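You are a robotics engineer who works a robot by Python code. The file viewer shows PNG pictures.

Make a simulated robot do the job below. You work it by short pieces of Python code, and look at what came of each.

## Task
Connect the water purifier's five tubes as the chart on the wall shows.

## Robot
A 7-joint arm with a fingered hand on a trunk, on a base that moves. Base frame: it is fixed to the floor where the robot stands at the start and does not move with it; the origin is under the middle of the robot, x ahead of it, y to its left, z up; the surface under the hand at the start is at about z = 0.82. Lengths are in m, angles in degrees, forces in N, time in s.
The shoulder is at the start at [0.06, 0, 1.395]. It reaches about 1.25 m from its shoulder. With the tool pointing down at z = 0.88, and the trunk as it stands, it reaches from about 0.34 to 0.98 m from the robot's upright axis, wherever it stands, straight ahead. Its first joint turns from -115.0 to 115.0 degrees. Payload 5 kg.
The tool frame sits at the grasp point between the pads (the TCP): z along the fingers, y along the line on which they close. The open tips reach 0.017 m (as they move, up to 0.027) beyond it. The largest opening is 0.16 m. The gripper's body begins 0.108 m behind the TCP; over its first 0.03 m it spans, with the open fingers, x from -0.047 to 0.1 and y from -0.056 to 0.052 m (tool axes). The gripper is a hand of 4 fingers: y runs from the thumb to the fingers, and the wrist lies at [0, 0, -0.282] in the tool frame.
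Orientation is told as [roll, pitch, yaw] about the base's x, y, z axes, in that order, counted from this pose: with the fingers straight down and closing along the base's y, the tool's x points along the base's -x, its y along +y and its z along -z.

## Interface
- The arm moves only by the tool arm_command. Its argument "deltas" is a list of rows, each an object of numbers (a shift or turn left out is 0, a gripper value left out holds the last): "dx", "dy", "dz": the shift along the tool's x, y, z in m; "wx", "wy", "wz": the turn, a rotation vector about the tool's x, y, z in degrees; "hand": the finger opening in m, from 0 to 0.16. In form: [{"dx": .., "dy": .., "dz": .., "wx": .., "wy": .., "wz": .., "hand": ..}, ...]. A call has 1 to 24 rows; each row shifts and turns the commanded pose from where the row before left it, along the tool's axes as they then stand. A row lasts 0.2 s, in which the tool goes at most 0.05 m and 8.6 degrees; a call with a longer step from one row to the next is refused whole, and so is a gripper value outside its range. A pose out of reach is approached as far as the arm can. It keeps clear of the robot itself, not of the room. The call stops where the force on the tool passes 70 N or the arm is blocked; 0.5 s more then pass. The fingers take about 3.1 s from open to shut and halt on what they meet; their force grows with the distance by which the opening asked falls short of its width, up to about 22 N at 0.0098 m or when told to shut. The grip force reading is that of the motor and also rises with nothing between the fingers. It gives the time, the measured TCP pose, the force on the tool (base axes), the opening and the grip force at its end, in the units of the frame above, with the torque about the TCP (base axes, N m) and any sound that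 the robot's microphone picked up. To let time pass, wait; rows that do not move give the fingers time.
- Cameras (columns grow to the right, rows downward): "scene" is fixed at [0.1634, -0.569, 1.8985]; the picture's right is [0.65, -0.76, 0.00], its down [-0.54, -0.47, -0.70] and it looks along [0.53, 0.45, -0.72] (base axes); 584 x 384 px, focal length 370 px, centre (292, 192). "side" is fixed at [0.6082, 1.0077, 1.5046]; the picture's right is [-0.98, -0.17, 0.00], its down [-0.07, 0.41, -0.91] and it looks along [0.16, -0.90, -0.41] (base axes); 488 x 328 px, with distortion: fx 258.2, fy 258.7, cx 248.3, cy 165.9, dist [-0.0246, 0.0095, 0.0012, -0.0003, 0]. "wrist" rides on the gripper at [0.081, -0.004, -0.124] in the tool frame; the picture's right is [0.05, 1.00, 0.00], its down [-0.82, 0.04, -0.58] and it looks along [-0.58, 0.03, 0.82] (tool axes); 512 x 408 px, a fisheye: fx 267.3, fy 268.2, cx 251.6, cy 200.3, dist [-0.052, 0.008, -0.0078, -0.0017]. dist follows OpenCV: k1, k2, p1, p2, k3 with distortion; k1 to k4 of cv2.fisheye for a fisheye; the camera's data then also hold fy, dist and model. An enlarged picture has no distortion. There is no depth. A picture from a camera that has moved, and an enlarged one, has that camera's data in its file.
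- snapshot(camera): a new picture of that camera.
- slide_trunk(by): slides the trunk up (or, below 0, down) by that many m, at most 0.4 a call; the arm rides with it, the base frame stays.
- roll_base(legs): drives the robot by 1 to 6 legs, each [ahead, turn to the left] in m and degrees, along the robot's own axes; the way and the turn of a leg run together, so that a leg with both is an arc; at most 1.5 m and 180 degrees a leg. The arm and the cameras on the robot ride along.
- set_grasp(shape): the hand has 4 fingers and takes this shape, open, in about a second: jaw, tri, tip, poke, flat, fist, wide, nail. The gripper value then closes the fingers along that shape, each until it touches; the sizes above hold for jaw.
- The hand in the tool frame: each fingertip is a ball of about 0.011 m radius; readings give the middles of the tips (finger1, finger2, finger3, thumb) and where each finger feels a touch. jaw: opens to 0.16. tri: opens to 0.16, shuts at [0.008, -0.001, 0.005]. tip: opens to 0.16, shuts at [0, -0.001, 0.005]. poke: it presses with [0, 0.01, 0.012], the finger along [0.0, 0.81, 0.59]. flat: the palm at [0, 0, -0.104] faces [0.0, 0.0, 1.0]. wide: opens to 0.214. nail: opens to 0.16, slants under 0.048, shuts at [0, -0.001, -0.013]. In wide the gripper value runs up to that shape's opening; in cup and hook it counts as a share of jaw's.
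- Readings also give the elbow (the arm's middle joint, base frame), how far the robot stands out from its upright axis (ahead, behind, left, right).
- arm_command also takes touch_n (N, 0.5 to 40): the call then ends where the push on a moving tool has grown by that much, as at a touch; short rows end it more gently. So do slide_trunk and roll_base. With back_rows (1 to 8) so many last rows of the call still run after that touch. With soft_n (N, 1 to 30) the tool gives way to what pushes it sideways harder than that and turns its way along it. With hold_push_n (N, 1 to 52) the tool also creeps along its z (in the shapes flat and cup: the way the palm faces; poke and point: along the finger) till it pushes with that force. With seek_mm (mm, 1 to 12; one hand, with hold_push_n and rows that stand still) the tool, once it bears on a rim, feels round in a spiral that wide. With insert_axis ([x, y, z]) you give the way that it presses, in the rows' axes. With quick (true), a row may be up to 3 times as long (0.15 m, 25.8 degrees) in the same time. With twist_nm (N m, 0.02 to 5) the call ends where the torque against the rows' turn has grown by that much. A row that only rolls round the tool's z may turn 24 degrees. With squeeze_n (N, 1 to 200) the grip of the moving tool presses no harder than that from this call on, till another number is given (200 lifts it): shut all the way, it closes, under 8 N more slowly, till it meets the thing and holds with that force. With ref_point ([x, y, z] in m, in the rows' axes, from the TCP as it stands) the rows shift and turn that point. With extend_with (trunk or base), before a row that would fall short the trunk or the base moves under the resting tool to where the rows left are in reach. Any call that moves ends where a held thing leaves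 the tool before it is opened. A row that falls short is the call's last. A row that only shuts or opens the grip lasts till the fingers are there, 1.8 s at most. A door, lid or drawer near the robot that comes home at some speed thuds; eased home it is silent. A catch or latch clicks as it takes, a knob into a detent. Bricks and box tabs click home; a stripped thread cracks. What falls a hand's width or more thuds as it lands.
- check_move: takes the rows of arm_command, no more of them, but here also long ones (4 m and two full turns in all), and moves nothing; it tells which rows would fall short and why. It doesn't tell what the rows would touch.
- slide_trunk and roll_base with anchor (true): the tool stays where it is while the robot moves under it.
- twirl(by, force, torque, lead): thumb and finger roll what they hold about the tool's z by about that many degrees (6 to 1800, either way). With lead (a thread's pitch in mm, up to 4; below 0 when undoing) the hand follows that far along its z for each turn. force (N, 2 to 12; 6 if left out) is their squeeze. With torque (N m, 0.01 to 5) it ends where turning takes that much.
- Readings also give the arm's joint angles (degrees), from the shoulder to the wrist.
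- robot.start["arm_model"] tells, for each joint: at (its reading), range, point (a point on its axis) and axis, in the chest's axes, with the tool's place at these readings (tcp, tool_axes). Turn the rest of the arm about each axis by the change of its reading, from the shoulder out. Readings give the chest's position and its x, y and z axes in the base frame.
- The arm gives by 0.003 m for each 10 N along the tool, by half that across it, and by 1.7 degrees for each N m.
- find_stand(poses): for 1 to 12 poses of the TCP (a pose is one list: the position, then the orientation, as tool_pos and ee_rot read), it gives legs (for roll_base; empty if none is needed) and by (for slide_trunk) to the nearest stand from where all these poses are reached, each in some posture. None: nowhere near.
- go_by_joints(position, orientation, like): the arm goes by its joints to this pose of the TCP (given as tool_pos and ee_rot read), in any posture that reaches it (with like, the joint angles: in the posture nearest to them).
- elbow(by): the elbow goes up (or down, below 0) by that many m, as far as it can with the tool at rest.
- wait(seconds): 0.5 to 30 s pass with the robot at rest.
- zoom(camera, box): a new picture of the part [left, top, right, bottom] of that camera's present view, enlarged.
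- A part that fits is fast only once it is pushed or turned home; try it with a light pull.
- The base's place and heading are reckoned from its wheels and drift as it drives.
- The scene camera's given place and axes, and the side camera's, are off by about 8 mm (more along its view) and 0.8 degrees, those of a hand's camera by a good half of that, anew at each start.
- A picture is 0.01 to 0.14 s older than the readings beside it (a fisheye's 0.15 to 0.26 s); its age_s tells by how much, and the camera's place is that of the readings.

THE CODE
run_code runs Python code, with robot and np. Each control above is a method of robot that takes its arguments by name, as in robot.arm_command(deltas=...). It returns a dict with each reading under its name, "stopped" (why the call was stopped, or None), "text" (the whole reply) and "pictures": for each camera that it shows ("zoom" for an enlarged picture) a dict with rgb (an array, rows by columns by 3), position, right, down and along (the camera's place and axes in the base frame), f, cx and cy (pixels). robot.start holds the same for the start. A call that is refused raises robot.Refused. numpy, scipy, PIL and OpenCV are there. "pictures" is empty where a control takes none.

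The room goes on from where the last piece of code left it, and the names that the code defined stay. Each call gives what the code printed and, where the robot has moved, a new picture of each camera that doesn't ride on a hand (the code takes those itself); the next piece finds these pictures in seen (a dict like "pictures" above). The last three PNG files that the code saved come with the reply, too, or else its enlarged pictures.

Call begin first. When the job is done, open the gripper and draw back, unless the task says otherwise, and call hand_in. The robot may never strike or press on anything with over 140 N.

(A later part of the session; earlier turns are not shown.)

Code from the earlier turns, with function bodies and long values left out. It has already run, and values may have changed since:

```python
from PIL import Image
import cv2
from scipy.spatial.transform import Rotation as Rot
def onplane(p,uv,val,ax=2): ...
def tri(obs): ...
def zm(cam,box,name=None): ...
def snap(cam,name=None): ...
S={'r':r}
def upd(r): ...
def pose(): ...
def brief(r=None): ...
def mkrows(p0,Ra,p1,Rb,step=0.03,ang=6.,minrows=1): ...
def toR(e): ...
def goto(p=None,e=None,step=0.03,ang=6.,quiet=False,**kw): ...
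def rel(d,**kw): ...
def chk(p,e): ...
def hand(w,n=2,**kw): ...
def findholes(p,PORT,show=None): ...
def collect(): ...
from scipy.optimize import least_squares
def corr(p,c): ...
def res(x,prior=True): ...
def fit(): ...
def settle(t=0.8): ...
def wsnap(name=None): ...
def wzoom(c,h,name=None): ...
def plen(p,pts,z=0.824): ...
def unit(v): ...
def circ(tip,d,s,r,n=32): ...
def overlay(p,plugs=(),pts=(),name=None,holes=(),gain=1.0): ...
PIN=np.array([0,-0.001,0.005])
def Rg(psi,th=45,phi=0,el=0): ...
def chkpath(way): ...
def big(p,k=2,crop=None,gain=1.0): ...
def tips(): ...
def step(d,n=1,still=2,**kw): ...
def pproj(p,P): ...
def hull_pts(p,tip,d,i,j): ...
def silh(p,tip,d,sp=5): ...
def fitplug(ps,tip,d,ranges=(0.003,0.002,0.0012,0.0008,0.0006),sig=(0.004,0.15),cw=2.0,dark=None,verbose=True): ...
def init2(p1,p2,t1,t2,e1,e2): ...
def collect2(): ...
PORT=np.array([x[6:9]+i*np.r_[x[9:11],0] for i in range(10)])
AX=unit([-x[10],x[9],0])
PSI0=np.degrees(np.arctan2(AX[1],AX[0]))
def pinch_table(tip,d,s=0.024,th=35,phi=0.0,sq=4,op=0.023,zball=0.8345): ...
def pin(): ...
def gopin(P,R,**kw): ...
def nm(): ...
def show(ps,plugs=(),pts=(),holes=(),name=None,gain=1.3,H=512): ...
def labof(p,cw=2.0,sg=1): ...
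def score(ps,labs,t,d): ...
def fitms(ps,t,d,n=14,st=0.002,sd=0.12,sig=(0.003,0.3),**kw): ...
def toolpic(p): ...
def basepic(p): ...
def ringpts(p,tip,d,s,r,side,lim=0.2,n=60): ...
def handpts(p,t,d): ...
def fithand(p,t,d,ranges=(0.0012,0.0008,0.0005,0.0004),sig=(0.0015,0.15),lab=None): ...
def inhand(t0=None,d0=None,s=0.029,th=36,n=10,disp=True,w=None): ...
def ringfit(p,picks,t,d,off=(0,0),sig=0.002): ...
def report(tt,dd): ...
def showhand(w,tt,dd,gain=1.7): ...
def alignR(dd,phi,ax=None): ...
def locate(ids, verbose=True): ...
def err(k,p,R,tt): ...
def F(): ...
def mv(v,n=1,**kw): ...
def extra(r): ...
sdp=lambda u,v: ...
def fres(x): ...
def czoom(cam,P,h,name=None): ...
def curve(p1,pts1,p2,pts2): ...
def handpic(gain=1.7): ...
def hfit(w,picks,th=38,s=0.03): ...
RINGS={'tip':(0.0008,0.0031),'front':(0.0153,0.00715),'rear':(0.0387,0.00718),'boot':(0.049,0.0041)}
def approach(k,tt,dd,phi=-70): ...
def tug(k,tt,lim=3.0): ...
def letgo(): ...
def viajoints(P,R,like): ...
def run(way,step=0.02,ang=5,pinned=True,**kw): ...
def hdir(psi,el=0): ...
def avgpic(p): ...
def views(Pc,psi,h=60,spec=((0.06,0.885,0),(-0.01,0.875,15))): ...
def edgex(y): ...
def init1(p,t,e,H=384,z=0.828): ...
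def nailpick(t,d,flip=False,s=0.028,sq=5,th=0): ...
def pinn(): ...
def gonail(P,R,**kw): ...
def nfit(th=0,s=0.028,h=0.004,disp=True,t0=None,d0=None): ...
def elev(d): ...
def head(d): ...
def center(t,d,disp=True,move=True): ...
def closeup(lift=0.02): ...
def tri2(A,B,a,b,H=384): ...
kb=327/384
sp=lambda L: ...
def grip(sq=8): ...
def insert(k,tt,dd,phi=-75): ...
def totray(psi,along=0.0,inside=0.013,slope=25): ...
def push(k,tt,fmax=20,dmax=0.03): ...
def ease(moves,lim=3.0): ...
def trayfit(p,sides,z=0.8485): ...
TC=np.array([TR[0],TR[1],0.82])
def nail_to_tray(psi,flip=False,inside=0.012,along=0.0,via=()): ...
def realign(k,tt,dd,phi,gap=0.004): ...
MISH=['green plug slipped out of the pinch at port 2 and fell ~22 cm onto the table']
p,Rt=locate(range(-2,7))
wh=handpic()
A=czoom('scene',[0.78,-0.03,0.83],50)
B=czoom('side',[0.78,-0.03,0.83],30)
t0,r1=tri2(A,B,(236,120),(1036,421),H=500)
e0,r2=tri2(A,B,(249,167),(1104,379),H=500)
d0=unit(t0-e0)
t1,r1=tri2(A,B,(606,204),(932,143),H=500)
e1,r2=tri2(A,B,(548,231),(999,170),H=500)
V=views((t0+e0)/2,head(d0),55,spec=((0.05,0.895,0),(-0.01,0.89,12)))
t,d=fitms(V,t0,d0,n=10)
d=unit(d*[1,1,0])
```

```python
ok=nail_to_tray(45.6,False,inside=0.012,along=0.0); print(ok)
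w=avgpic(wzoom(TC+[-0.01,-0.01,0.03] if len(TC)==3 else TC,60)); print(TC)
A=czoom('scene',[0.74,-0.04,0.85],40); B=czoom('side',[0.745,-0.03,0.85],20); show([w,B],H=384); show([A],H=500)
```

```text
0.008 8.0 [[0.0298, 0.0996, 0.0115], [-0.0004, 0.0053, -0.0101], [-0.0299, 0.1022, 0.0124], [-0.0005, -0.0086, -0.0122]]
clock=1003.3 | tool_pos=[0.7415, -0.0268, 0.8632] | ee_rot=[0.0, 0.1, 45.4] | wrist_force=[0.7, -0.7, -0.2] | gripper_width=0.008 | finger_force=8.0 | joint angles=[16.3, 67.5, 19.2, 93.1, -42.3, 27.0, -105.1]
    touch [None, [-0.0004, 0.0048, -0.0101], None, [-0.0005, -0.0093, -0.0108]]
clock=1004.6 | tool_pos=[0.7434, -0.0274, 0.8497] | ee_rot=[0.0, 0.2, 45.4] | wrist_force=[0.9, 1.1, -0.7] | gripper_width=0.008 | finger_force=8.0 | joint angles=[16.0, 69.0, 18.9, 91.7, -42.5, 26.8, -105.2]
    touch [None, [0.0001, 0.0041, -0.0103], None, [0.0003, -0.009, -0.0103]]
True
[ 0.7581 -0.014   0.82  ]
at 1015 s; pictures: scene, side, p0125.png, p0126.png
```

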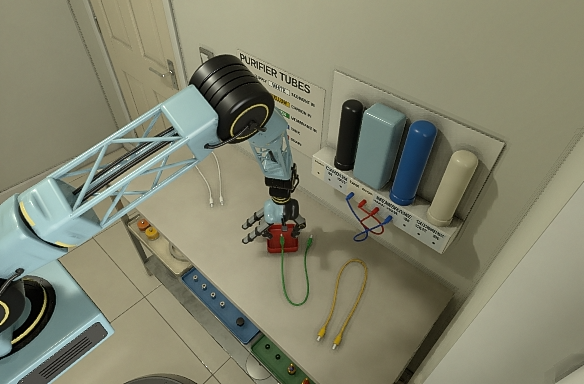

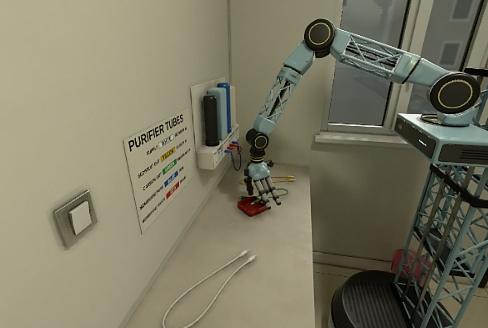

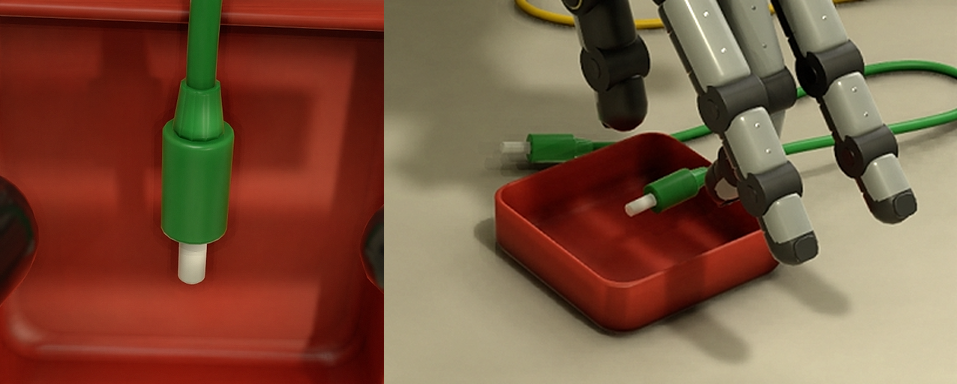

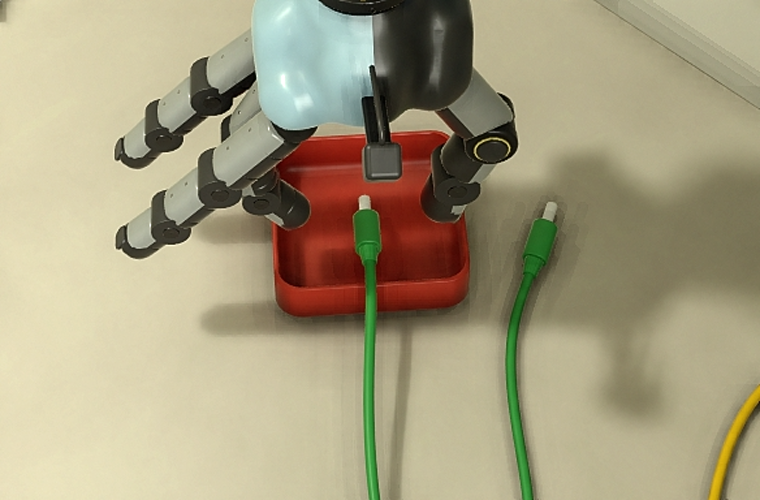

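```python
ka=A['rgb'].shape[0]/500; kw=w['rgb'].shape[0]/384
t0,r1=tri([(w,(191*kw,276*kw)),(B,((629-384)*kb,210*kb)),(A,(364*ka,199*ka))]); e0,r2=tri([(w,(201*kw,86*kw)),(A,(370*ka,262*ka))]); print(t0,r1,e0,r2,np.linalg.norm(t0-e0))
d0=unit(t0-e0); print(head(d0),elev(d0))
t,d=fitms([w,A,B],t0,d0,n=8,st=0.001,sd=0.05)
show([w,A,B],[(t,d)],H=384)
def chk(way):
    p0,Ra=pose(); rows=[]
    for p,R_ in way:
        p=np.array(p)-R_@PIN; rows+=mkrows(p0,Ra,p,R_,0.2,25); p0,Ra=p,R_
    txt=robot.check_move(deltas=rows)['text']; print(len(rows),txt); return 'every row' in txt
G=t-d*0.030; R=Rg(head(d),40,0,elev(d))
way=[(G+[0,0,0.05],Rg(40,41,-10,0)),(np.array([0.79,-0.07,0.98]),Rg(15,41,-50)),(PORT[2]-AX*0.06,Rg(PSI0,41,-75))]
chk([(G+[0,0,0.02],R),(G,R)]+way)
```

```text
[ 0.7617 -0.0091  0.8503] [0.0001, 0.0009, 0.0011] [ 0.7282 -0.0433  0.8537] [0.0002, 0.0002] 0.04800510702613583
45.539226298685335 -4.0975071300017945
scores [np.float64(0.99), np.float64(0.99), np.float64(0.99), np.float64(0.99), np.float64(0.99)] tip [ 0.7618 -0.0093  0.8512] d [ 0.6936  0.715  -0.0878] heading 45.9 elev -5.0
8 every row is in reach
fingertips at the last pose, as now bent (base frame): [[0.836, -0.094, 0.922], [0.871, -0.112, 1.004], [0.881, -0.055, 0.931], [0.869, -0.132, 1.084]]
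at 1015 s; pictures: scene, side, p0127.png
```

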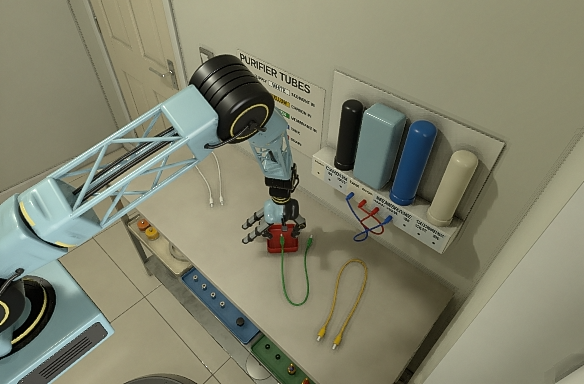

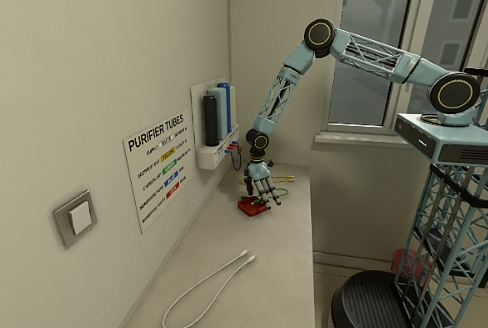

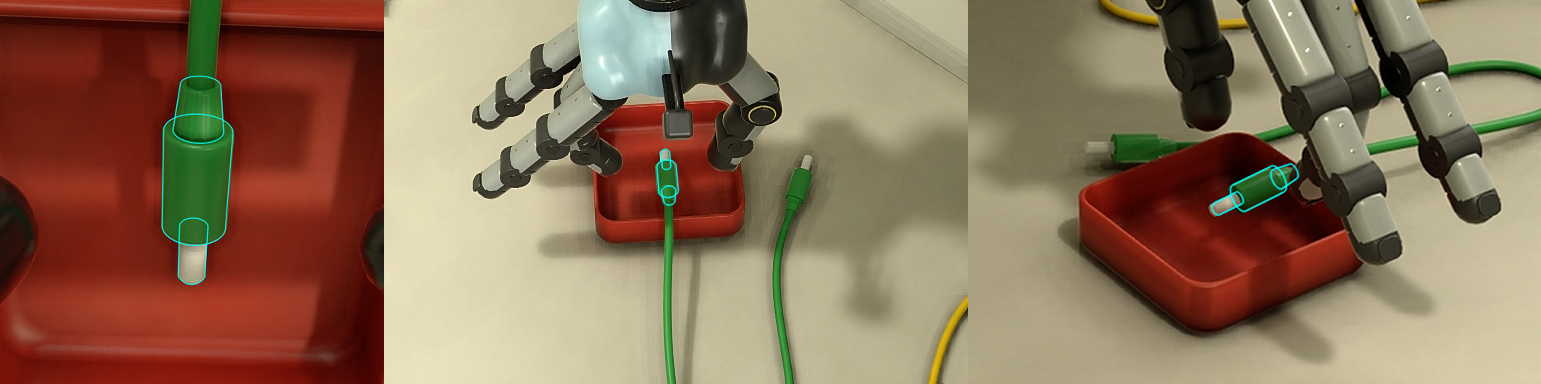

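```python
def push(k,tt,fmax=20,dmax=0.03,sq=22):
    cmd=S['depth']; snapd=False; f0=F(); c0=cmd; firm=False
    for i in range(40):
        f=F()[0]-f0[0]; ds=0.002 if f>-7 else 0.001
        if cmd<0.004 and f<-1.5: ds=0.001
        r=mv([ds,0,0],n=1,still=2); cmd+=ds; f=F()-f0; dep=err(k,*pose(),tt)[0]; ex=extra(r); snapd|=any('snap' in l for l in ex)
        print('cmd %.1f depth %.1f'%(cmd*1000,dep*1000),np.round(f,1),ex if ex else '')
        if r['stopped'] or cmd>dmax: break
        if cmd<0.0065 and f[0]<-4.5 and not snapd:
            mv([c0-cmd-0.002,0,0],n=1,still=1); mv([0.002,0,0],n=1,still=2); print('blocked early, backed off',np.round(F(),1)); S['depth']=c0; return None
        if cmd>=0.0065 and not firm: hand(0.0,1,squeeze_n=sq); firm=True
        if f[0]<-fmax or (snapd and f[0]<-13.5): break
        if np.hypot(f[1],f[2])>3: mv([0,np.clip(f[1]*0.00015,-.0006,.0006),np.clip(f[2]*0.00015,-.0006,.0006)],still=2)
    S['depth']=cmd
    if not snapd and F()[0]<-5: 
        b=(F()[0]+2)*0.0005; mv([b,0,0],n=1,still=2); S['depth']+=b; print('eased',np.round(F(),1))
    return snapd
hand(0.026,2)
run([(G+[0,0,0.022],R)],step=0.008)
gopin(G,R,step=0.004,touch_n=3,quiet=True); brief()
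tt,dd=center(t,d)
p0,Rn=pose(); t_=p0+Rn@tt; d_=Rn@dd
tt,dd=center(t_,d_,move=False); p0,Rn=pose()
show([czoom('scene',pin(),16),czoom('side',pin(),12)],[(p0+Rn@tt,Rn@dd)],[pin()],H=384); print(S['r']['elbow'])
```

```text
clock=1018.4 | tool_pos=[0.7405, -0.031, 0.8786] | ee_rot=[-0.2, -34.7, 46.1] | wrist_force=[-0.5, -0.5, 0.6] | gripper_width=0.0275 | finger_force=0.0 | joint angles=[41.2, 72.5, 32.0, 105.7, -51.7, -4.5, -117.0]
clock=1019.9 | tool_pos=[0.7372, -0.032, 0.8582] | ee_rot=[-0.2, -35.3, 46.1] | wrist_force=[0.5, 0.0, 0.5] | gripper_width=0.0275 | finger_force=0.1 | joint angles=[41.3, 74.8, 31.3, 104.5, -52.6, -5.8, -117.5]
scores [np.float64(0.99), np.float64(0.99), np.float64(0.99), np.float64(0.99), np.float64(0.99)] tip [-0.0207 -0.0016  0.0232] d [-0.7605 -0.0001  0.6493] heading -180.0 elev 40.5
tip [-0.0219 -0.0015  0.0252] theta 40.5 yaw -0.0 s 0.0298 off [ 0.0007 -0.0005  0.0008]
scores [np.float64(1.0), np.float64(1.0), np.float64(1.0), np.float64(1.0), np.float64(1.0)] tip [-0.0222 -0.0015  0.0229] d [-0.7619 -0.0006  0.6477] heading -180.0 elev 40.4
tip [-0.0227 -0.0015  0.0237] theta 40.4 yaw -0.0 s 0.0294 off [-0.0003 -0.0005 -0.0004]
[0.4451, -0.3074, 1.4839]
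at 1022 s; pictures: scene, side, p0128.png, p0129.png, p0130.png
```

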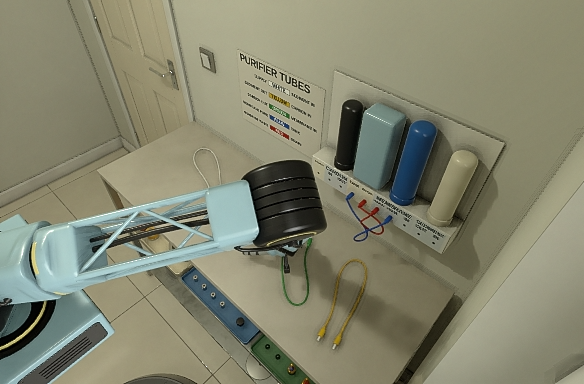

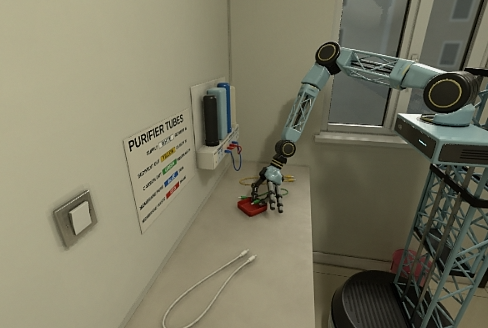

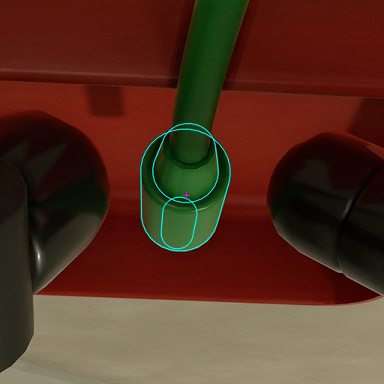

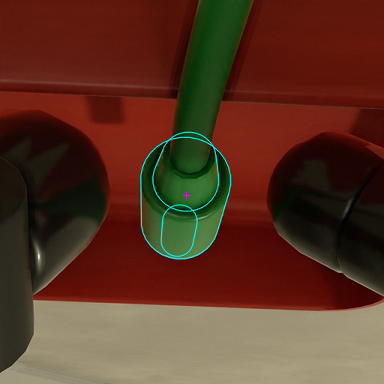

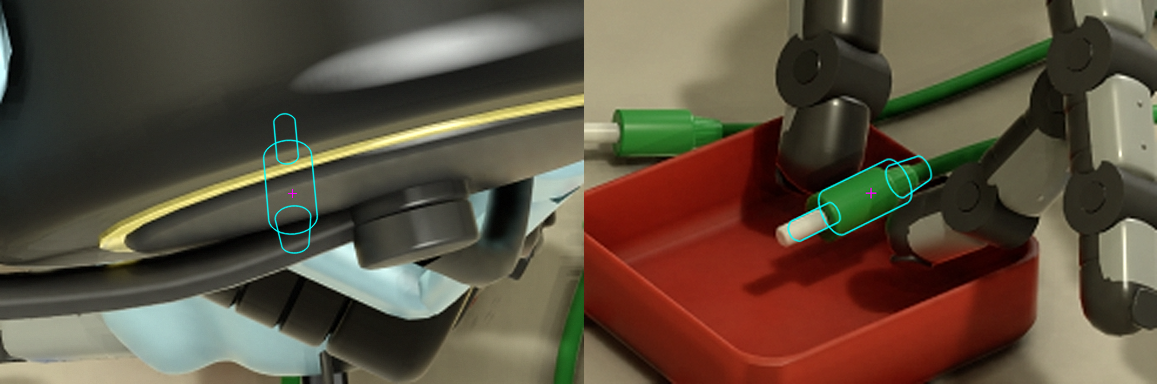

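```python
print('s from the 3-camera fit',(t-pin())@d, 'overlay tip',p0+Rn@tt, t)
Psave,Rsave=pin(),pose()[1]
rel([0,0,0.03],step=0.008,quiet=True,touch_n=3)
c0=S['r']['clock']
for wp in way[:2]+[(PORT[2]-AX*0.08,Rg(PSI0,41,-75))]:
    run([wp],step=0.02,ang=6); print(S['r']['elbow'],S['r']['clock']-c0)
```

```text
s from the 3-camera fit 0.0322767714787098 overlay tip [ 0.7601 -0.0117  0.8508] [ 0.7618 -0.0093  0.8512]
clock=1025.7 | tool_pos=[0.7396, -0.0279, 0.9069] | ee_rot=[-12.3, -40.2, 47.9] | wrist_force=[-0.2, -0.6, 0.8] | gripper_width=0.0275 | finger_force=0.1 | joint angles=[29.0, 65.2, 17.5, 114.1, -36.6, -29.5, -121.8]
[0.4752, -0.2137, 1.5585] 1.8000000000000682
clock=1028.3 | tool_pos=[0.7849, -0.0697, 0.9837] | ee_rot=[-57.9, -25.1, 48.8] | wrist_force=[-0.6, 0.2, -0.6] | gripper_width=0.0275 | finger_force=0.1 | joint angles=[-7.6, 63.5, -3.3, 117.1, 30.9, -60.2, -148.0]
[0.5197, 0.0604, 1.5784] 4.399999999999977
clock=1029.9 | tool_pos=[0.8451, -0.1156, 1.0464] | ee_rot=[-78.4, -9.8, 38.7] | wrist_force=[-0.6, 0.6, 0.3] | gripper_width=0.0275 | finger_force=0.1 | joint angles=[-25.2, 70.4, -19.9, 101.0, 70.0, -57.6, -172.3]
[0.502, 0.1923, 1.5251] 6.000000000000114
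at 1030 s; pictures: scene, side
```

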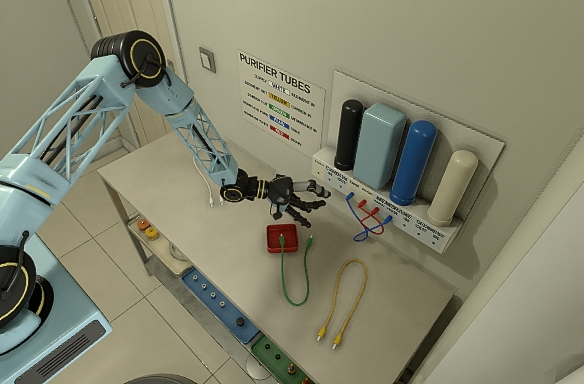

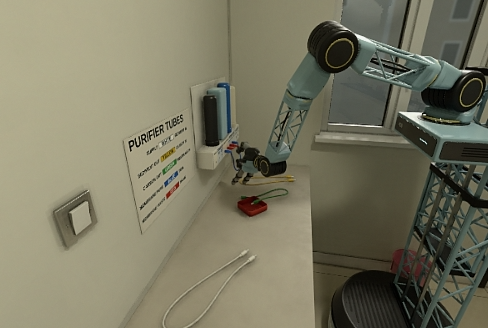

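```python
am=robot.start['arm_model']; print([j['range'] for j in am['joints']] if 'joints' in am else am)
chk([(PORT[2]-AX*0.012,Rg(PSI0,41,-75)),(PORT[2]-AX*0.012,Rg(PSI0,36,-75,-8)),(PORT[2]-AX*0.012,Rg(PSI0,44,-75,8))])
run([way[1],way[0],(Psave+d*0.0022+[0,0,0.022],Rsave)],step=0.02,ang=6)
gopin(Psave+d*0.0022,Rsave,step=0.004,touch_n=3,quiet=True); settle(0.7); brief()
p0,Rn=pose(); w=toolpic(wzoom([254,184],55)); B=czoom('side',pin(),12)
show([w],[(Rn.T@(t-p0),Rn.T@d)],[PIN],H=384); show([B],[(t,d)],[pin()],H=384); report(Rn.T@(t-p0),Rn.T@d)
```

```text
{'at': [16.51, 17.87, 3.97, 93.27, -1.33, 68.9, -102.21], 'range': [[-112.0, 112.0], [-18.0, 155.0], [-147.0, 147.0], [2.0, 147.0], [-164.0, 164.0], [-115.0, 115.0], [-172.0, 172.0]], 'point': [[0.0599, 0.0, -0.0999], [0.0599, 0.0, 0.0001], [0.104, -0.0131, 0.1426], [0.2469, -0.0524, 0.462], [0.3963, -0.0859, 0.4492], [0.682, -0.1479, 0.3365], [0.682, -0.148, 0.2665]], 'axis': [[0.0001, 0.0, -1.0], [0.2842, 0.9588, 0.0001], [0.2941, -0.0872, 0.9518], [0.2203, 0.9752, 0.0213], [0.9117, -0.1981, -0.3599], [0.2122, 0.9772, -0.0003], [0.0001, -0.0003, -1.0]], 'slides': [False, False, False, False, False, False, False], 'tcp': [0.682, -0.148, 0.0547], 'tool_axes': [[-1.0, 0.0008, -0.0001], [0.0008, 1.0, -0.0003], [0.0001, -0.0003, -1.0]]}
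3 would fall short: row 1, 2, 3 (row 1: joint 7 at its end (1 is at the shoulder); short by 0.023 m and 0.0 degrees; another posture of the arm reaches the last pose; with extend_with the robot looks for a place from which the rows are in reach)
fingertips at the last pose, as now bent (base frame): [[0.899, -0.098, 0.916], [0.92, -0.119, 1.019], [0.941, -0.059, 0.934], [0.911, -0.13, 1.067]]
clock=1035.3 | tool_pos=[0.7393, -0.0322, 0.8788] | ee_rot=[-0.3, -35.5, 46.1] | wrist_force=[-0.4, 0.6, 0.7] | gripper_width=0.0275 | finger_force=0.2 | joint angles=[30.8, 68.7, 18.8, 105.2, -73.3, -16.7, -87.4]
clock=1038.2 | tool_pos=[0.7381, -0.0342, 0.8566] | ee_rot=[0.1, -35.0, 46.0] | wrist_force=[-0.8, -0.2, -0.4] | mean force=[-0.19, -0.05, 0.0] | gripper_width=0.0275 | finger_force=0.1 | joint angles=[30.0, 70.8, 17.7, 103.6, -72.5, -17.2, -88.3]
tip [-0.0251  0.0003  0.0241] theta 40.0 yaw -0.2 s 0.0315 off [-0.001   0.0014 -0.0011]
at 1038 s; pictures: scene, side, p0131.png, p0132.png
```

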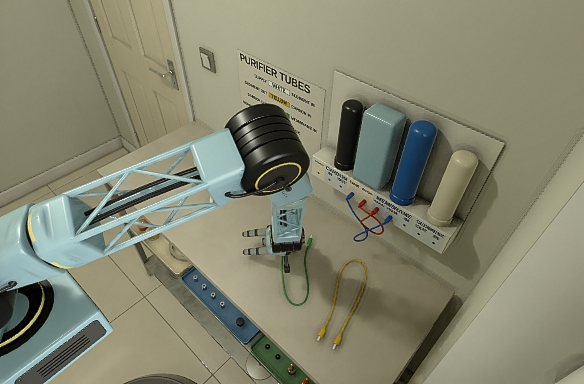

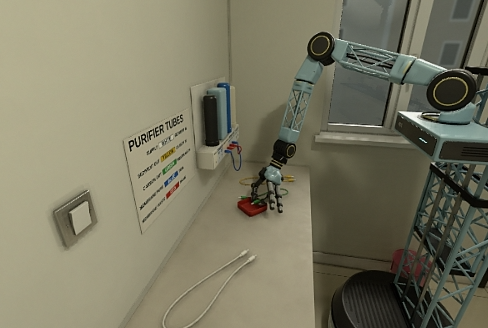

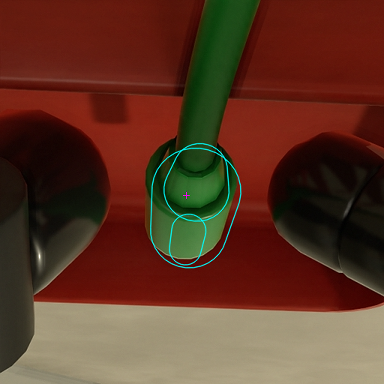

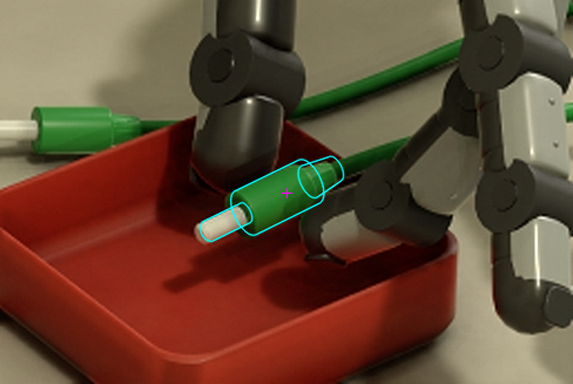

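```python
Psave,Rsave=pin(),pose()[1]
rel([0,0,0.03],step=0.008,quiet=True,touch_n=3)
way=[(Psave+[0,0,0.05],Rg(38,41,0,-22)),(np.array([0.78,-0.05,0.94]),Rg(8,41,-10,-22)),(np.array([0.80,-0.08,1.0]),Rg(-5,41,-50,-12)),(PORT[2]-AX*0.06,Rg(PSI0,41,-75))]
c0=S['r']['clock']
for wp in way[:3]+[(PORT[2]-AX*0.08,Rg(PSI0,41,-75))]:
    run([wp],step=0.02,ang=6); print(S['r']['elbow'],S['r']['clock']-c0)
chk([(PORT[2]-AX*0.012,Rg(PSI0,41,-75)),(PORT[2]-AX*0.012,Rg(PSI0,36,-75,-8)),(PORT[2]-AX*0.012,Rg(PSI0,44,-75,8))])
```

```text
clock=1040.9 | tool_pos=[0.739, -0.0332, 0.9065] | ee_rot=[0.4, -19.1, 38.0] | wrist_force=[-0.5, -0.7, -0.6] | gripper_width=0.0275 | finger_force=0.1 | joint angles=[30.4, 65.0, 27.3, 104.9, -72.4, 8.6, -76.9]
[0.4715, -0.2213, 1.5698] 1.1000000000001364
clock=1042.5 | tool_pos=[0.7763, -0.0494, 0.9448] | ee_rot=[-9.6, -18.4, 14.8] | wrist_force=[0.0, -0.8, 0.4] | gripper_width=0.0275 | finger_force=0.1 | joint angles=[-5.5, 57.1, -9.9, 105.8, -47.9, -4.1, -53.2]
[0.5016, 0.0328, 1.6311] 2.7000000000000455
clock=1044.3 | tool_pos=[0.8, -0.0758, 1.0024] | ee_rot=[-51.0, -15.1, 26.5] | wrist_force=[1.1, 0.0, 0.4] | gripper_width=0.0275 | finger_force=0.1 | joint angles=[-50.8, 80.5, -53.8, 106.0, -18.2, -0.5, -52.8]
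[0.4002, 0.3627, 1.4499] 4.5
clock=1047.6 | tool_pos=[0.8446, -0.1153, 1.0448] | ee_rot=[-78.6, -9.4, 38.3] | wrist_force=[0.2, 0.6, -0.3] | gripper_width=0.0275 | finger_force=0.0 | joint angles=[-56.5, 100.0, -63.9, 100.3, -71.8, 12.2, 7.3]
[0.3594, 0.3855, 1.293] 7.7999999999999545
3 every row is in reach
fingertips at the last pose, as now bent (base frame): [[0.899, -0.098, 0.918], [0.921, -0.119, 1.021], [0.942, -0.059, 0.936], [0.912, -0.131, 1.069]]
at 1048 s; pictures: scene, side
```

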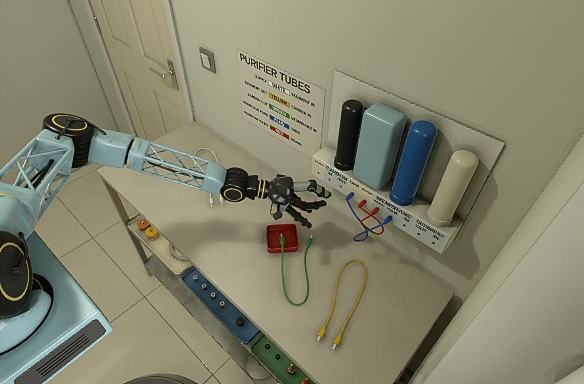

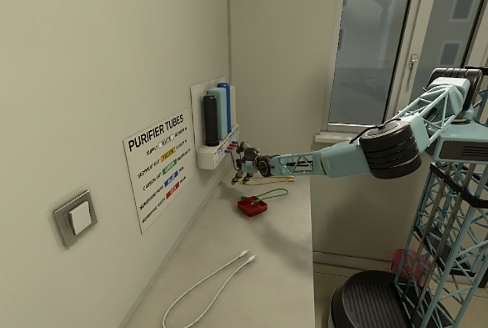

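```python
run([way[2],way[1],way[0],(Psave+[0,0,0.022],Rsave)],step=0.02,ang=6)
gopin(Psave+d*0.001,Rsave,step=0.004,touch_n=3,quiet=True); settle(0.7); brief()
tt,dd=center(t,d)
p0,Rn=pose(); t_=p0+Rn@tt; d_=Rn@dd
tt,dd=center(t_,d_,move=False); p0,Rn=pose()
print('s from the 3-camera fit',(t-pin())@d)
show([czoom('side',pin(),12)],[(p0+Rn@tt,Rn@dd)],[pin()],H=384); print(S['r']['elbow'])
```

```text
clock=1053.8 | tool_pos=[0.7376, -0.0331, 0.878] | ee_rot=[-0.2, -35.3, 46.3] | wrist_force=[0.4, -0.9, 0.7] | gripper_width=0.0275 | finger_force=0.1 | joint angles=[-23.3, 82.1, -46.3, 105.8, -56.6, -71.4, -53.2]
clock=1056.0 | tool_pos=[0.7383, -0.0316, 0.8569] | ee_rot=[0.2, -35.1, 45.9] | wrist_force=[0.0, -0.5, 0.1] | mean force=[-0.12, -0.12, -0.11] | gripper_width=0.0275 | finger_force=0.1 | joint angles=[-22.5, 83.9, -45.2, 103.8, -55.8, -70.6, -53.0]
scores [np.float64(0.99), np.float64(0.99), np.float64(0.99), np.float64(0.99), np.float64(0.99)] tip [-0.0208 -0.001   0.0212] d [-0.7642 -0.0007  0.645 ] heading -179.9 elev 40.2
tip [-0.022  -0.0009  0.0231] theta 40.2 yaw -0.0 s 0.0285 off [-0.0002  0.0001 -0.0003]
scores [np.float64(0.99), np.float64(0.99), np.float64(0.99), np.float64(0.99), np.float64(0.99)] tip [-0.0209 -0.001   0.0213] d [-0.7657 -0.0009  0.6431] heading -179.9 elev 40.0
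tip [-0.0217 -0.001   0.0225] theta 40.0 yaw -0.1 s 0.0279 off [-0.0004  0.0001 -0.0004]
s from the 3-camera fit 0.02953864396857342
[0.5333, 0.1613, 1.415]
at 1058 s; pictures: scene, side, p0133.png, p0134.png, p0135.png
```

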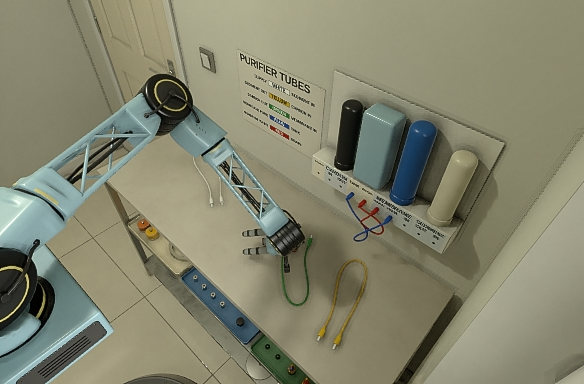

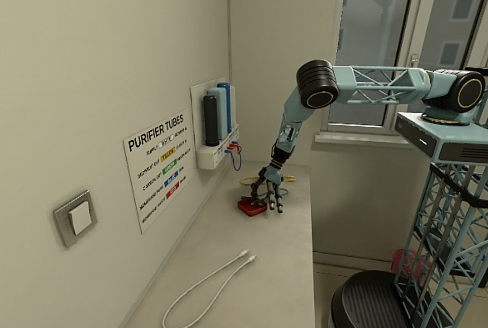

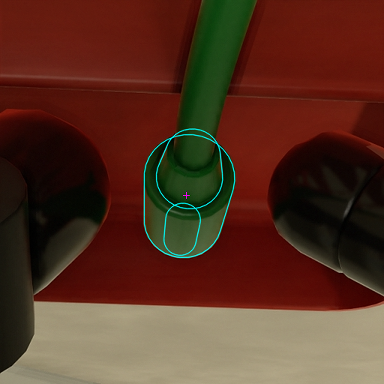

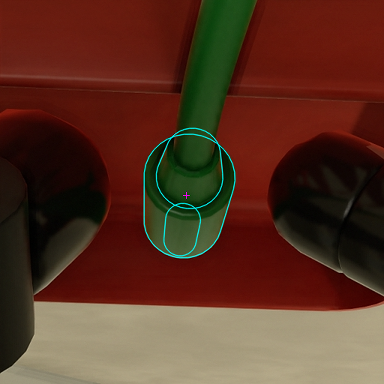

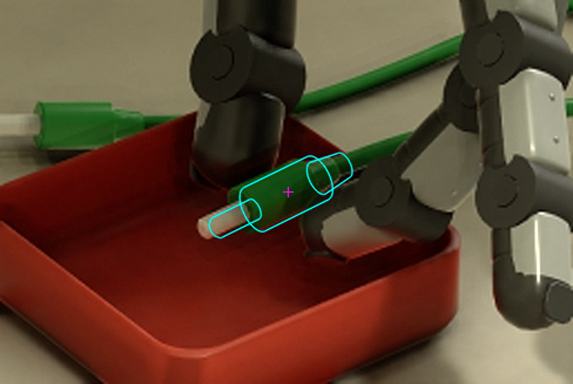

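```python
test=[(PORT[2]-AX*0.012,Rg(PSI0,41,-75)),(PORT[2]-AX*0.012,Rg(PSI0,36,-75,-8)),(PORT[2]-AX*0.012,Rg(PSI0,44,-75,8))]
wayb=[(Psave+[0,0,0.05],Rg(38,41,-5,-8)),(np.array([0.79,-0.06,0.96]),Rg(8,41,-40,-6)),(PORT[2]-AX*0.06,Rg(PSI0,41,-75))]
okb=chk(wayb+test); oka=chk(way+test)
```

```text
8 would fall short: row 6, 7, 8 (row 6: joint 7 at its end (1 is at the shoulder); short by 0.027 m and 0.0 degrees; another posture of the arm reaches the last pose; with extend_with the robot looks for a place from which the rows are in reach)
fingertips at the last pose, as now bent (base frame): [[0.9, -0.098, 0.917], [0.922, -0.12, 1.02], [0.942, -0.06, 0.935], [0.913, -0.131, 1.068]]
10 every row is in reach
fingertips at the last pose, as now bent (base frame): [[0.9, -0.098, 0.917], [0.922, -0.119, 1.02], [0.942, -0.059, 0.935], [0.913, -0.131, 1.068]]
at 1058 s; pictures: scene, side
```

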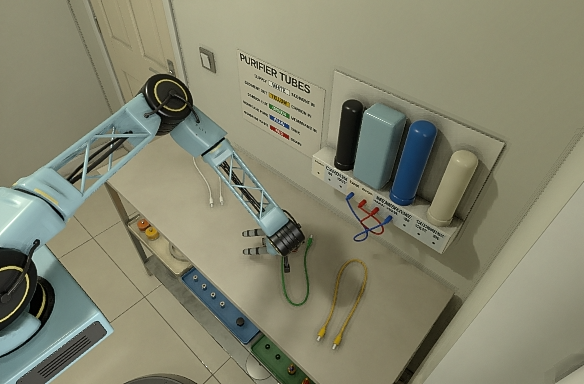

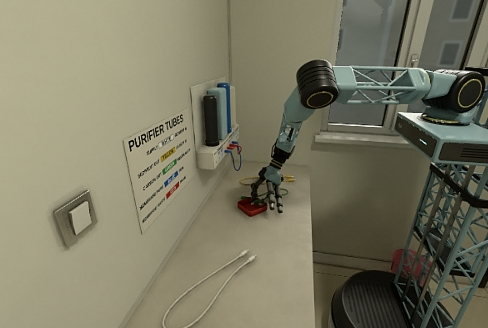

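```python
if grip(8):
    w0=toolpic(wzoom([254,184],42))
    run(way,step=0.02,ang=6)
    settle(0.5); print(S['r']['elbow'])
    wh=handpic(); pH,RH=pose(); B=czoom('side',pin()+AX*0.02,9)
    show([w0,czoom('scene',pin(),50)],H=384); show([B],H=600,gain=1.5)
```

```text
grip 1060.8 0.0114 8.1 [None, [0.0003, 0.0091, 0.0058], None, [0.0002, -0.0064, 0.0041]]
clock=1067.2 | tool_pos=[0.8653, -0.1182, 1.045] | ee_rot=[-78.5, -9.7, 38.1] | wrist_force=[-0.4, -0.2, -0.5] | gripper_width=0.0114 | finger_force=8.3 | joint angles=[-51.1, 92.2, -58.0, 98.0, -81.7, 20.0, 9.3]
    touch [None, [-0.0004, 0.0084, 0.0049], None, [-0.0004, -0.0063, 0.0048]]
[0.4025, 0.3625, 1.3439]
at 1069 s; pictures: scene, side, p0136.png, p0137.png, p0138.png
```

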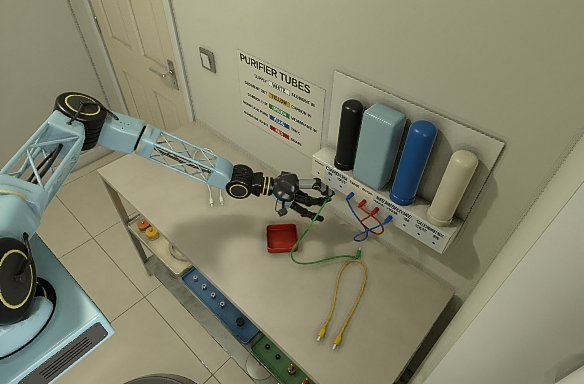

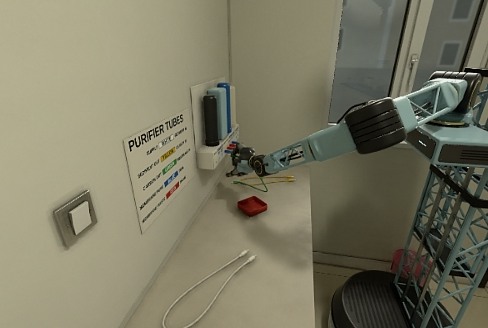

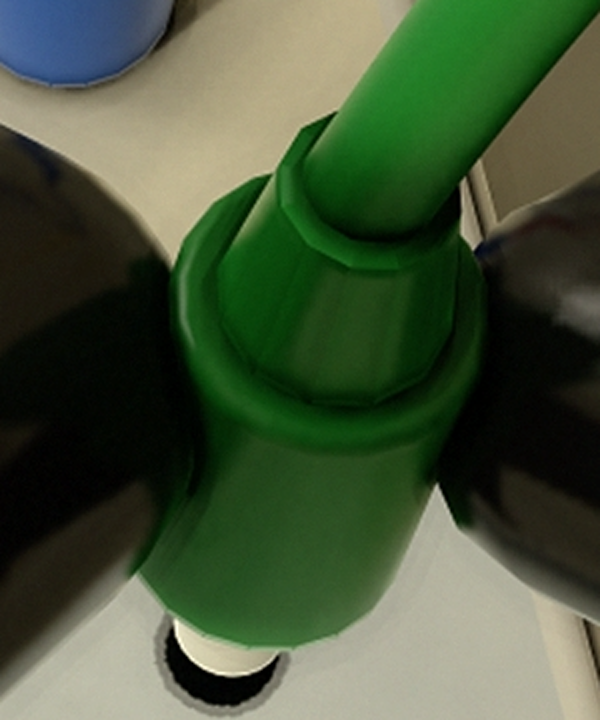

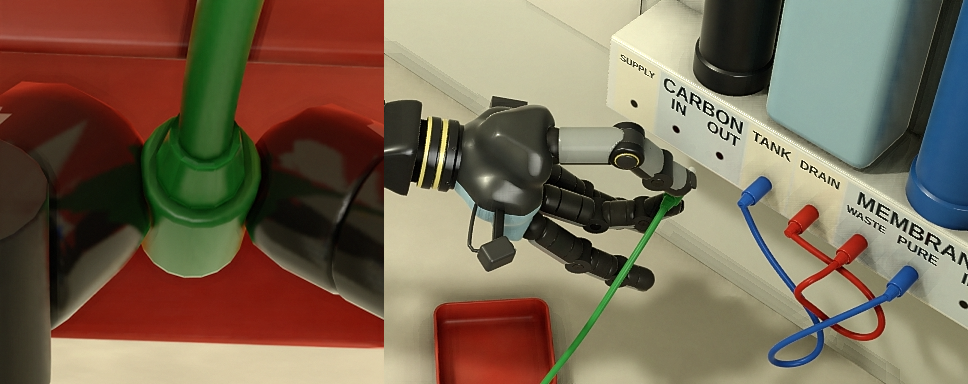

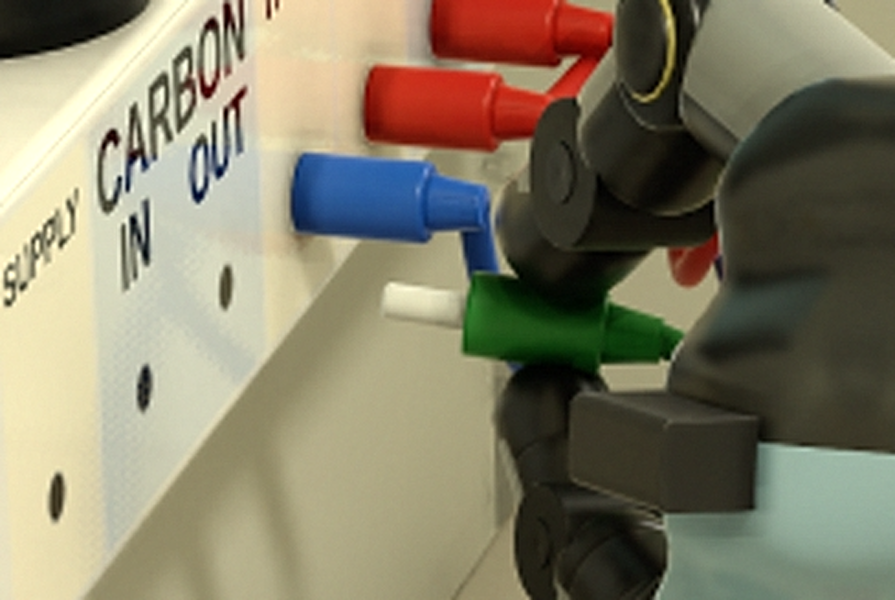

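```python
def jfit(wh,picks,B,spicks,hole,p,Rt,th=36,s=0.03,Hs=600):
    pk={k:[(a/2+110,b/2+60) for a,b in v] for k,v in picks.items()}; ks=B['rgb'].shape[0]/Hs
    off=np.zeros(2) if hole is None else pproj(B,PORT[hole[0]])-np.array(hole[1])*ks
    d=np.array([-np.cos(np.radians(th)),0,np.sin(np.radians(th))]); t=PIN+d*s
    a1=unit(np.cross(d,[0.01,1,0.02]));a2=np.cross(d,a1); c=t-d*0.028
    def po(x):
        dn=Rot.from_rotvec(x[3]*a1+x[4]*a2).apply(d); return c+x[:3]+dn*0.028,dn
    def f(x):
        tn,dn=po(x); o=[]
        for k,pts in pk.items():
            uv=pproj(wh,circ(tn,dn,*RINGS[k],n=60)).astype(np.float32)
            o+=[cv2.pointPolygonTest(uv*10,(float(a)*10,float(b)*10),True)/10/2.5 for a,b in pts]
        for k,pts in spicks.items():
            uv=pproj(B,circ(p+Rt@tn,Rt@dn,*RINGS[k],n=60))-off; cen=uv.mean(0)
            for kind,(a,b) in pts:
                if kind=='L': o+=[(uv[:,0].min()-a*ks)/0.5]
                if kind=='C': o+=[(cen[1]-b*ks)/1.0]
        return np.r_[o,x[:3]/0.004]
    r=least_squares(f,np.zeros(5),x_scale=[.001]*3+[.02]*2,jac=lambda x:np.array([(f(x+e)-f(x-e))/(2*e.sum()) for e in np.diag([5e-5]*3+[2e-3]*2)]).T,max_nfev=25)
    tt,dd=po(r.x); print('rms',np.sqrt(np.mean(r.fun[:-3]**2)),'side res',np.round(r.fun[-3-sum(len(v) for v in spicks.values()):-3],1),'off',off); report(tt,dd); showhand(wh,tt,dd); return tt,dd
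pk={'front':[(140,575),(185,625),(235,644),(288,648),(335,636),(373,608)],'rear':[(170,295),(187,235),(222,197),(265,175),(215,395),(275,437),(345,455),(410,440),(487,305),(478,255)],'boot':[(275,172),(300,130),(332,113),(283,215),(315,250),(360,269),(405,267),(445,243),(461,205)],'tip':[(173,628),(185,655),(210,672),(240,676),(265,668),(279,655)]}
p,Rt=locate(range(-2,7))
ta,da=hfit(wh,pk,34,0.028)
tt,dd=jfit(wh,pk,B,{'tip':[('L',(383,0)),('C',(0,300))],'front':[('L',(463,0)),('C',(0,313))]},(2,(226,286)),p,Rt,34)
show([B],[(p+Rt@tt,Rt@dd)],[PORT[2]],H=450)
```

```text
holes [0, 1] corr mm [-0.2  1.  -0.2] deg [-0.    0.01  0.05] res [ 0.   0.2  0.1 -0. ]
rms px 1.4223346514843678
tip [-0.0251 -0.0019  0.0202] theta 31.1 yaw -4.9 s 0.0294 off [-0.0001  0.0016  0.0001]
rms 0.6038509966455431 side res [0.2 0.6 0.  0.1] off [-0.6391 -1.2265]
tip [-0.0262 -0.0019  0.0216] theta 30.8 yaw -5.0 s 0.0310 off [0.0003 0.0018 0.0008]
at 1074 s; pictures: p0139.png, p0140.png, p0141.png
```

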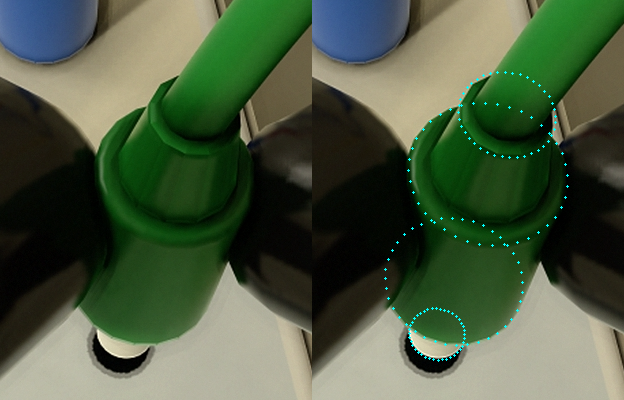

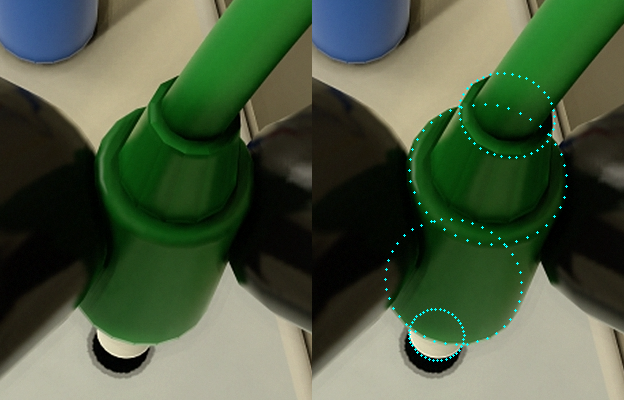

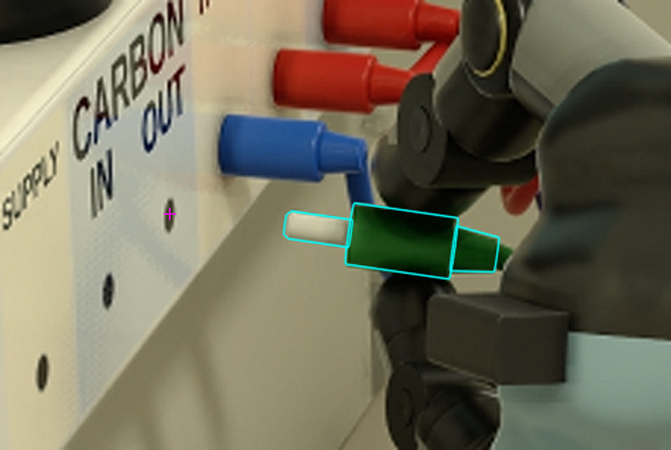

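```python
ok=approach(2,tt,dd,-75); print(ok); brief()
wh=handpic(); p,Rt=locate(range(-2,7)); B=czoom('side',PORT[2]-AX*0.015,9); print(err(2,p,Rt,tt)*1000)
showhand(wh,tt,dd); show([B],[(p+Rt@tt,Rt@dd)],[PORT[2]],H=600,gain=1.5)
```

```text
holes [0, 1] corr mm [-0.3 -0.7 -0.7] deg [-0.06  0.03 -0.01] res [ 0.2  0.  -0.1 -0.1]
tip err mm [-21.2   1.3  -1.2] axis err [ 0.1 -0. ]
holes [0, 1] corr mm [-0.6  0.5 -1.6] deg [-0.06  0.02  0.05] res [ 0.2  0.1 -0.1 -0.1]
tip err mm [-3.6 -0.8  0.1] [ 0.1 -0.   0.1]
True
clock=1087.6 | stopped=stopped in row 4: the held thing left the tool; the commanded pose is now the measured one | tool_pos=[0.8905, -0.1182, 1.0484] | ee_rot=[-74.3, -3.4, 29.4] | wrist_force=[0.4, -1.0, -0.2] | mean force=[0.35, -0.17, -0.8] | gripper_width=0.0001 | finger_force=1.6 | joint angles=[-39.6, 80.7, -44.6, 88.1, -66.2, 33.8, -24.1]
    heard thud
holes [0, 1] corr mm [-0.1  0.3 -1.1] deg [-0.09  0.02  0.02] res [ 0.3 -0.1 -0.1  0.1]
[-4.248   0.0591  0.0122]
at 1089 s; pictures: scene, side, p0143.png, p0144.png, p0145.png
```

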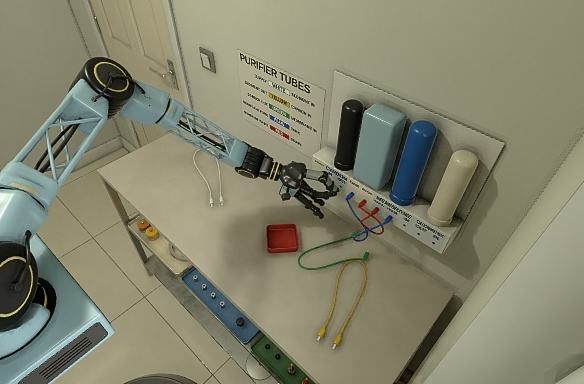

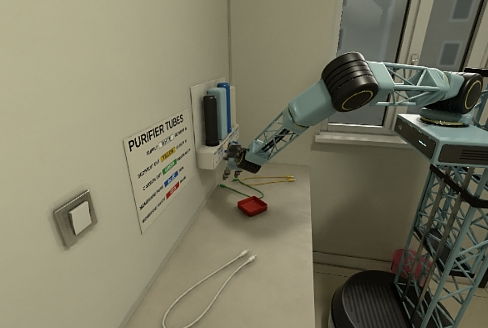

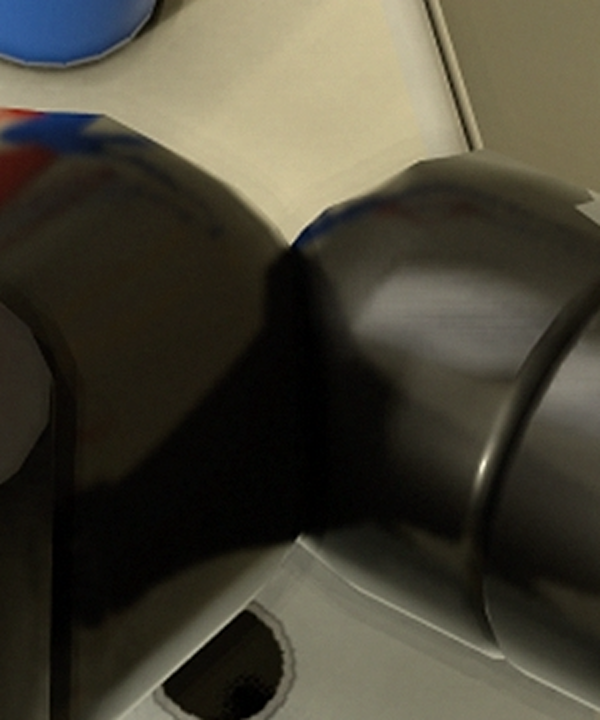

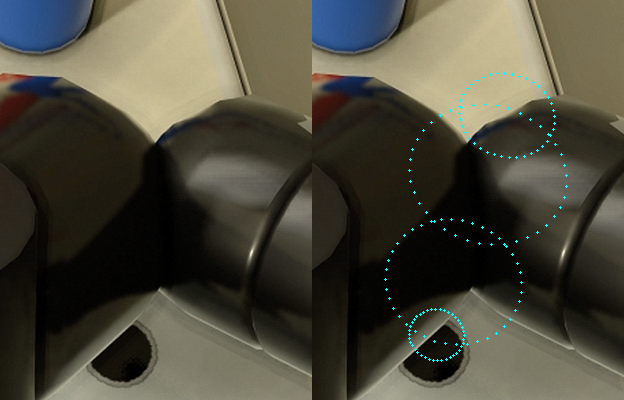

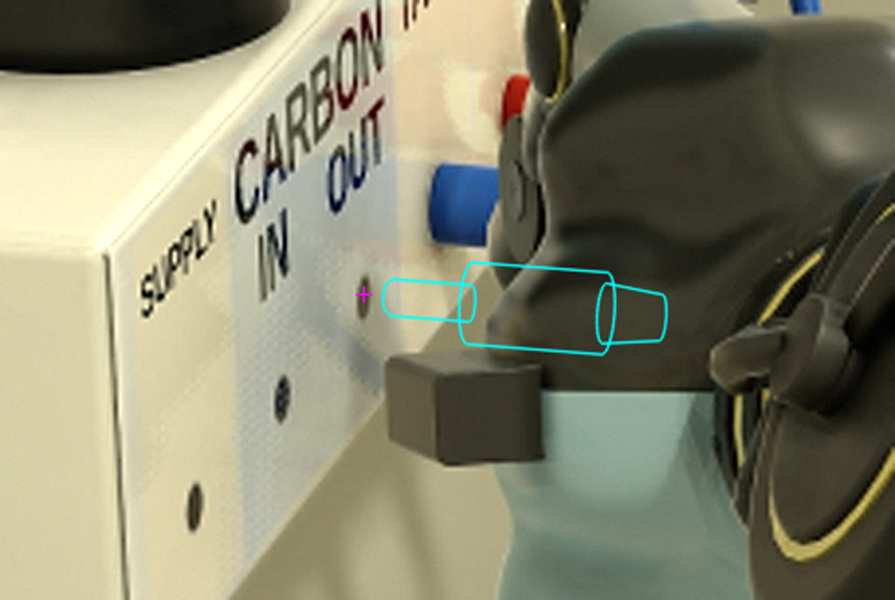

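```python
MISH.append('green plug crept out a second time in front of port 2, fell ~22 cm onto the table')
step(-AX*0.02,n=2,still=1); hand(0.03,2)
run([(np.array([0.80,-0.06,1.03]),Rg(PSI0,35,-75)),(np.array([0.72,0.04,1.05]),Rg(-20,15,-30))],step=0.02)
settle(0.5)
import glob,os
print(os.getcwd(), sorted(glob.glob('p014*.png')))
Image.open('p0142.png').save(nm())
A=czoom('scene',[0.83,-0.2,0.83],55); B=czoom('side',[0.83,-0.2,0.85],30); show([A,B],H=500)
```

```text
clock=1095.1 | tool_pos=[0.7167, 0.0433, 1.0536] | ee_rot=[-31.1, -13.2, -12.4] | wrist_force=[-0.5, 0.8, 1.1] | gripper_width=0.0309 | finger_force=0.1 | joint angles=[-30.2, 52.4, -17.2, 101.8, -32.5, 38.1, -27.6]
/workdir/runs/start0 ['p0140.png', 'p0141.png', 'p0142.png', 'p0143.png', 'p0144.png', 'p0145.png']
at 1096 s; pictures: scene, side, p0146.png, p0147.png
```

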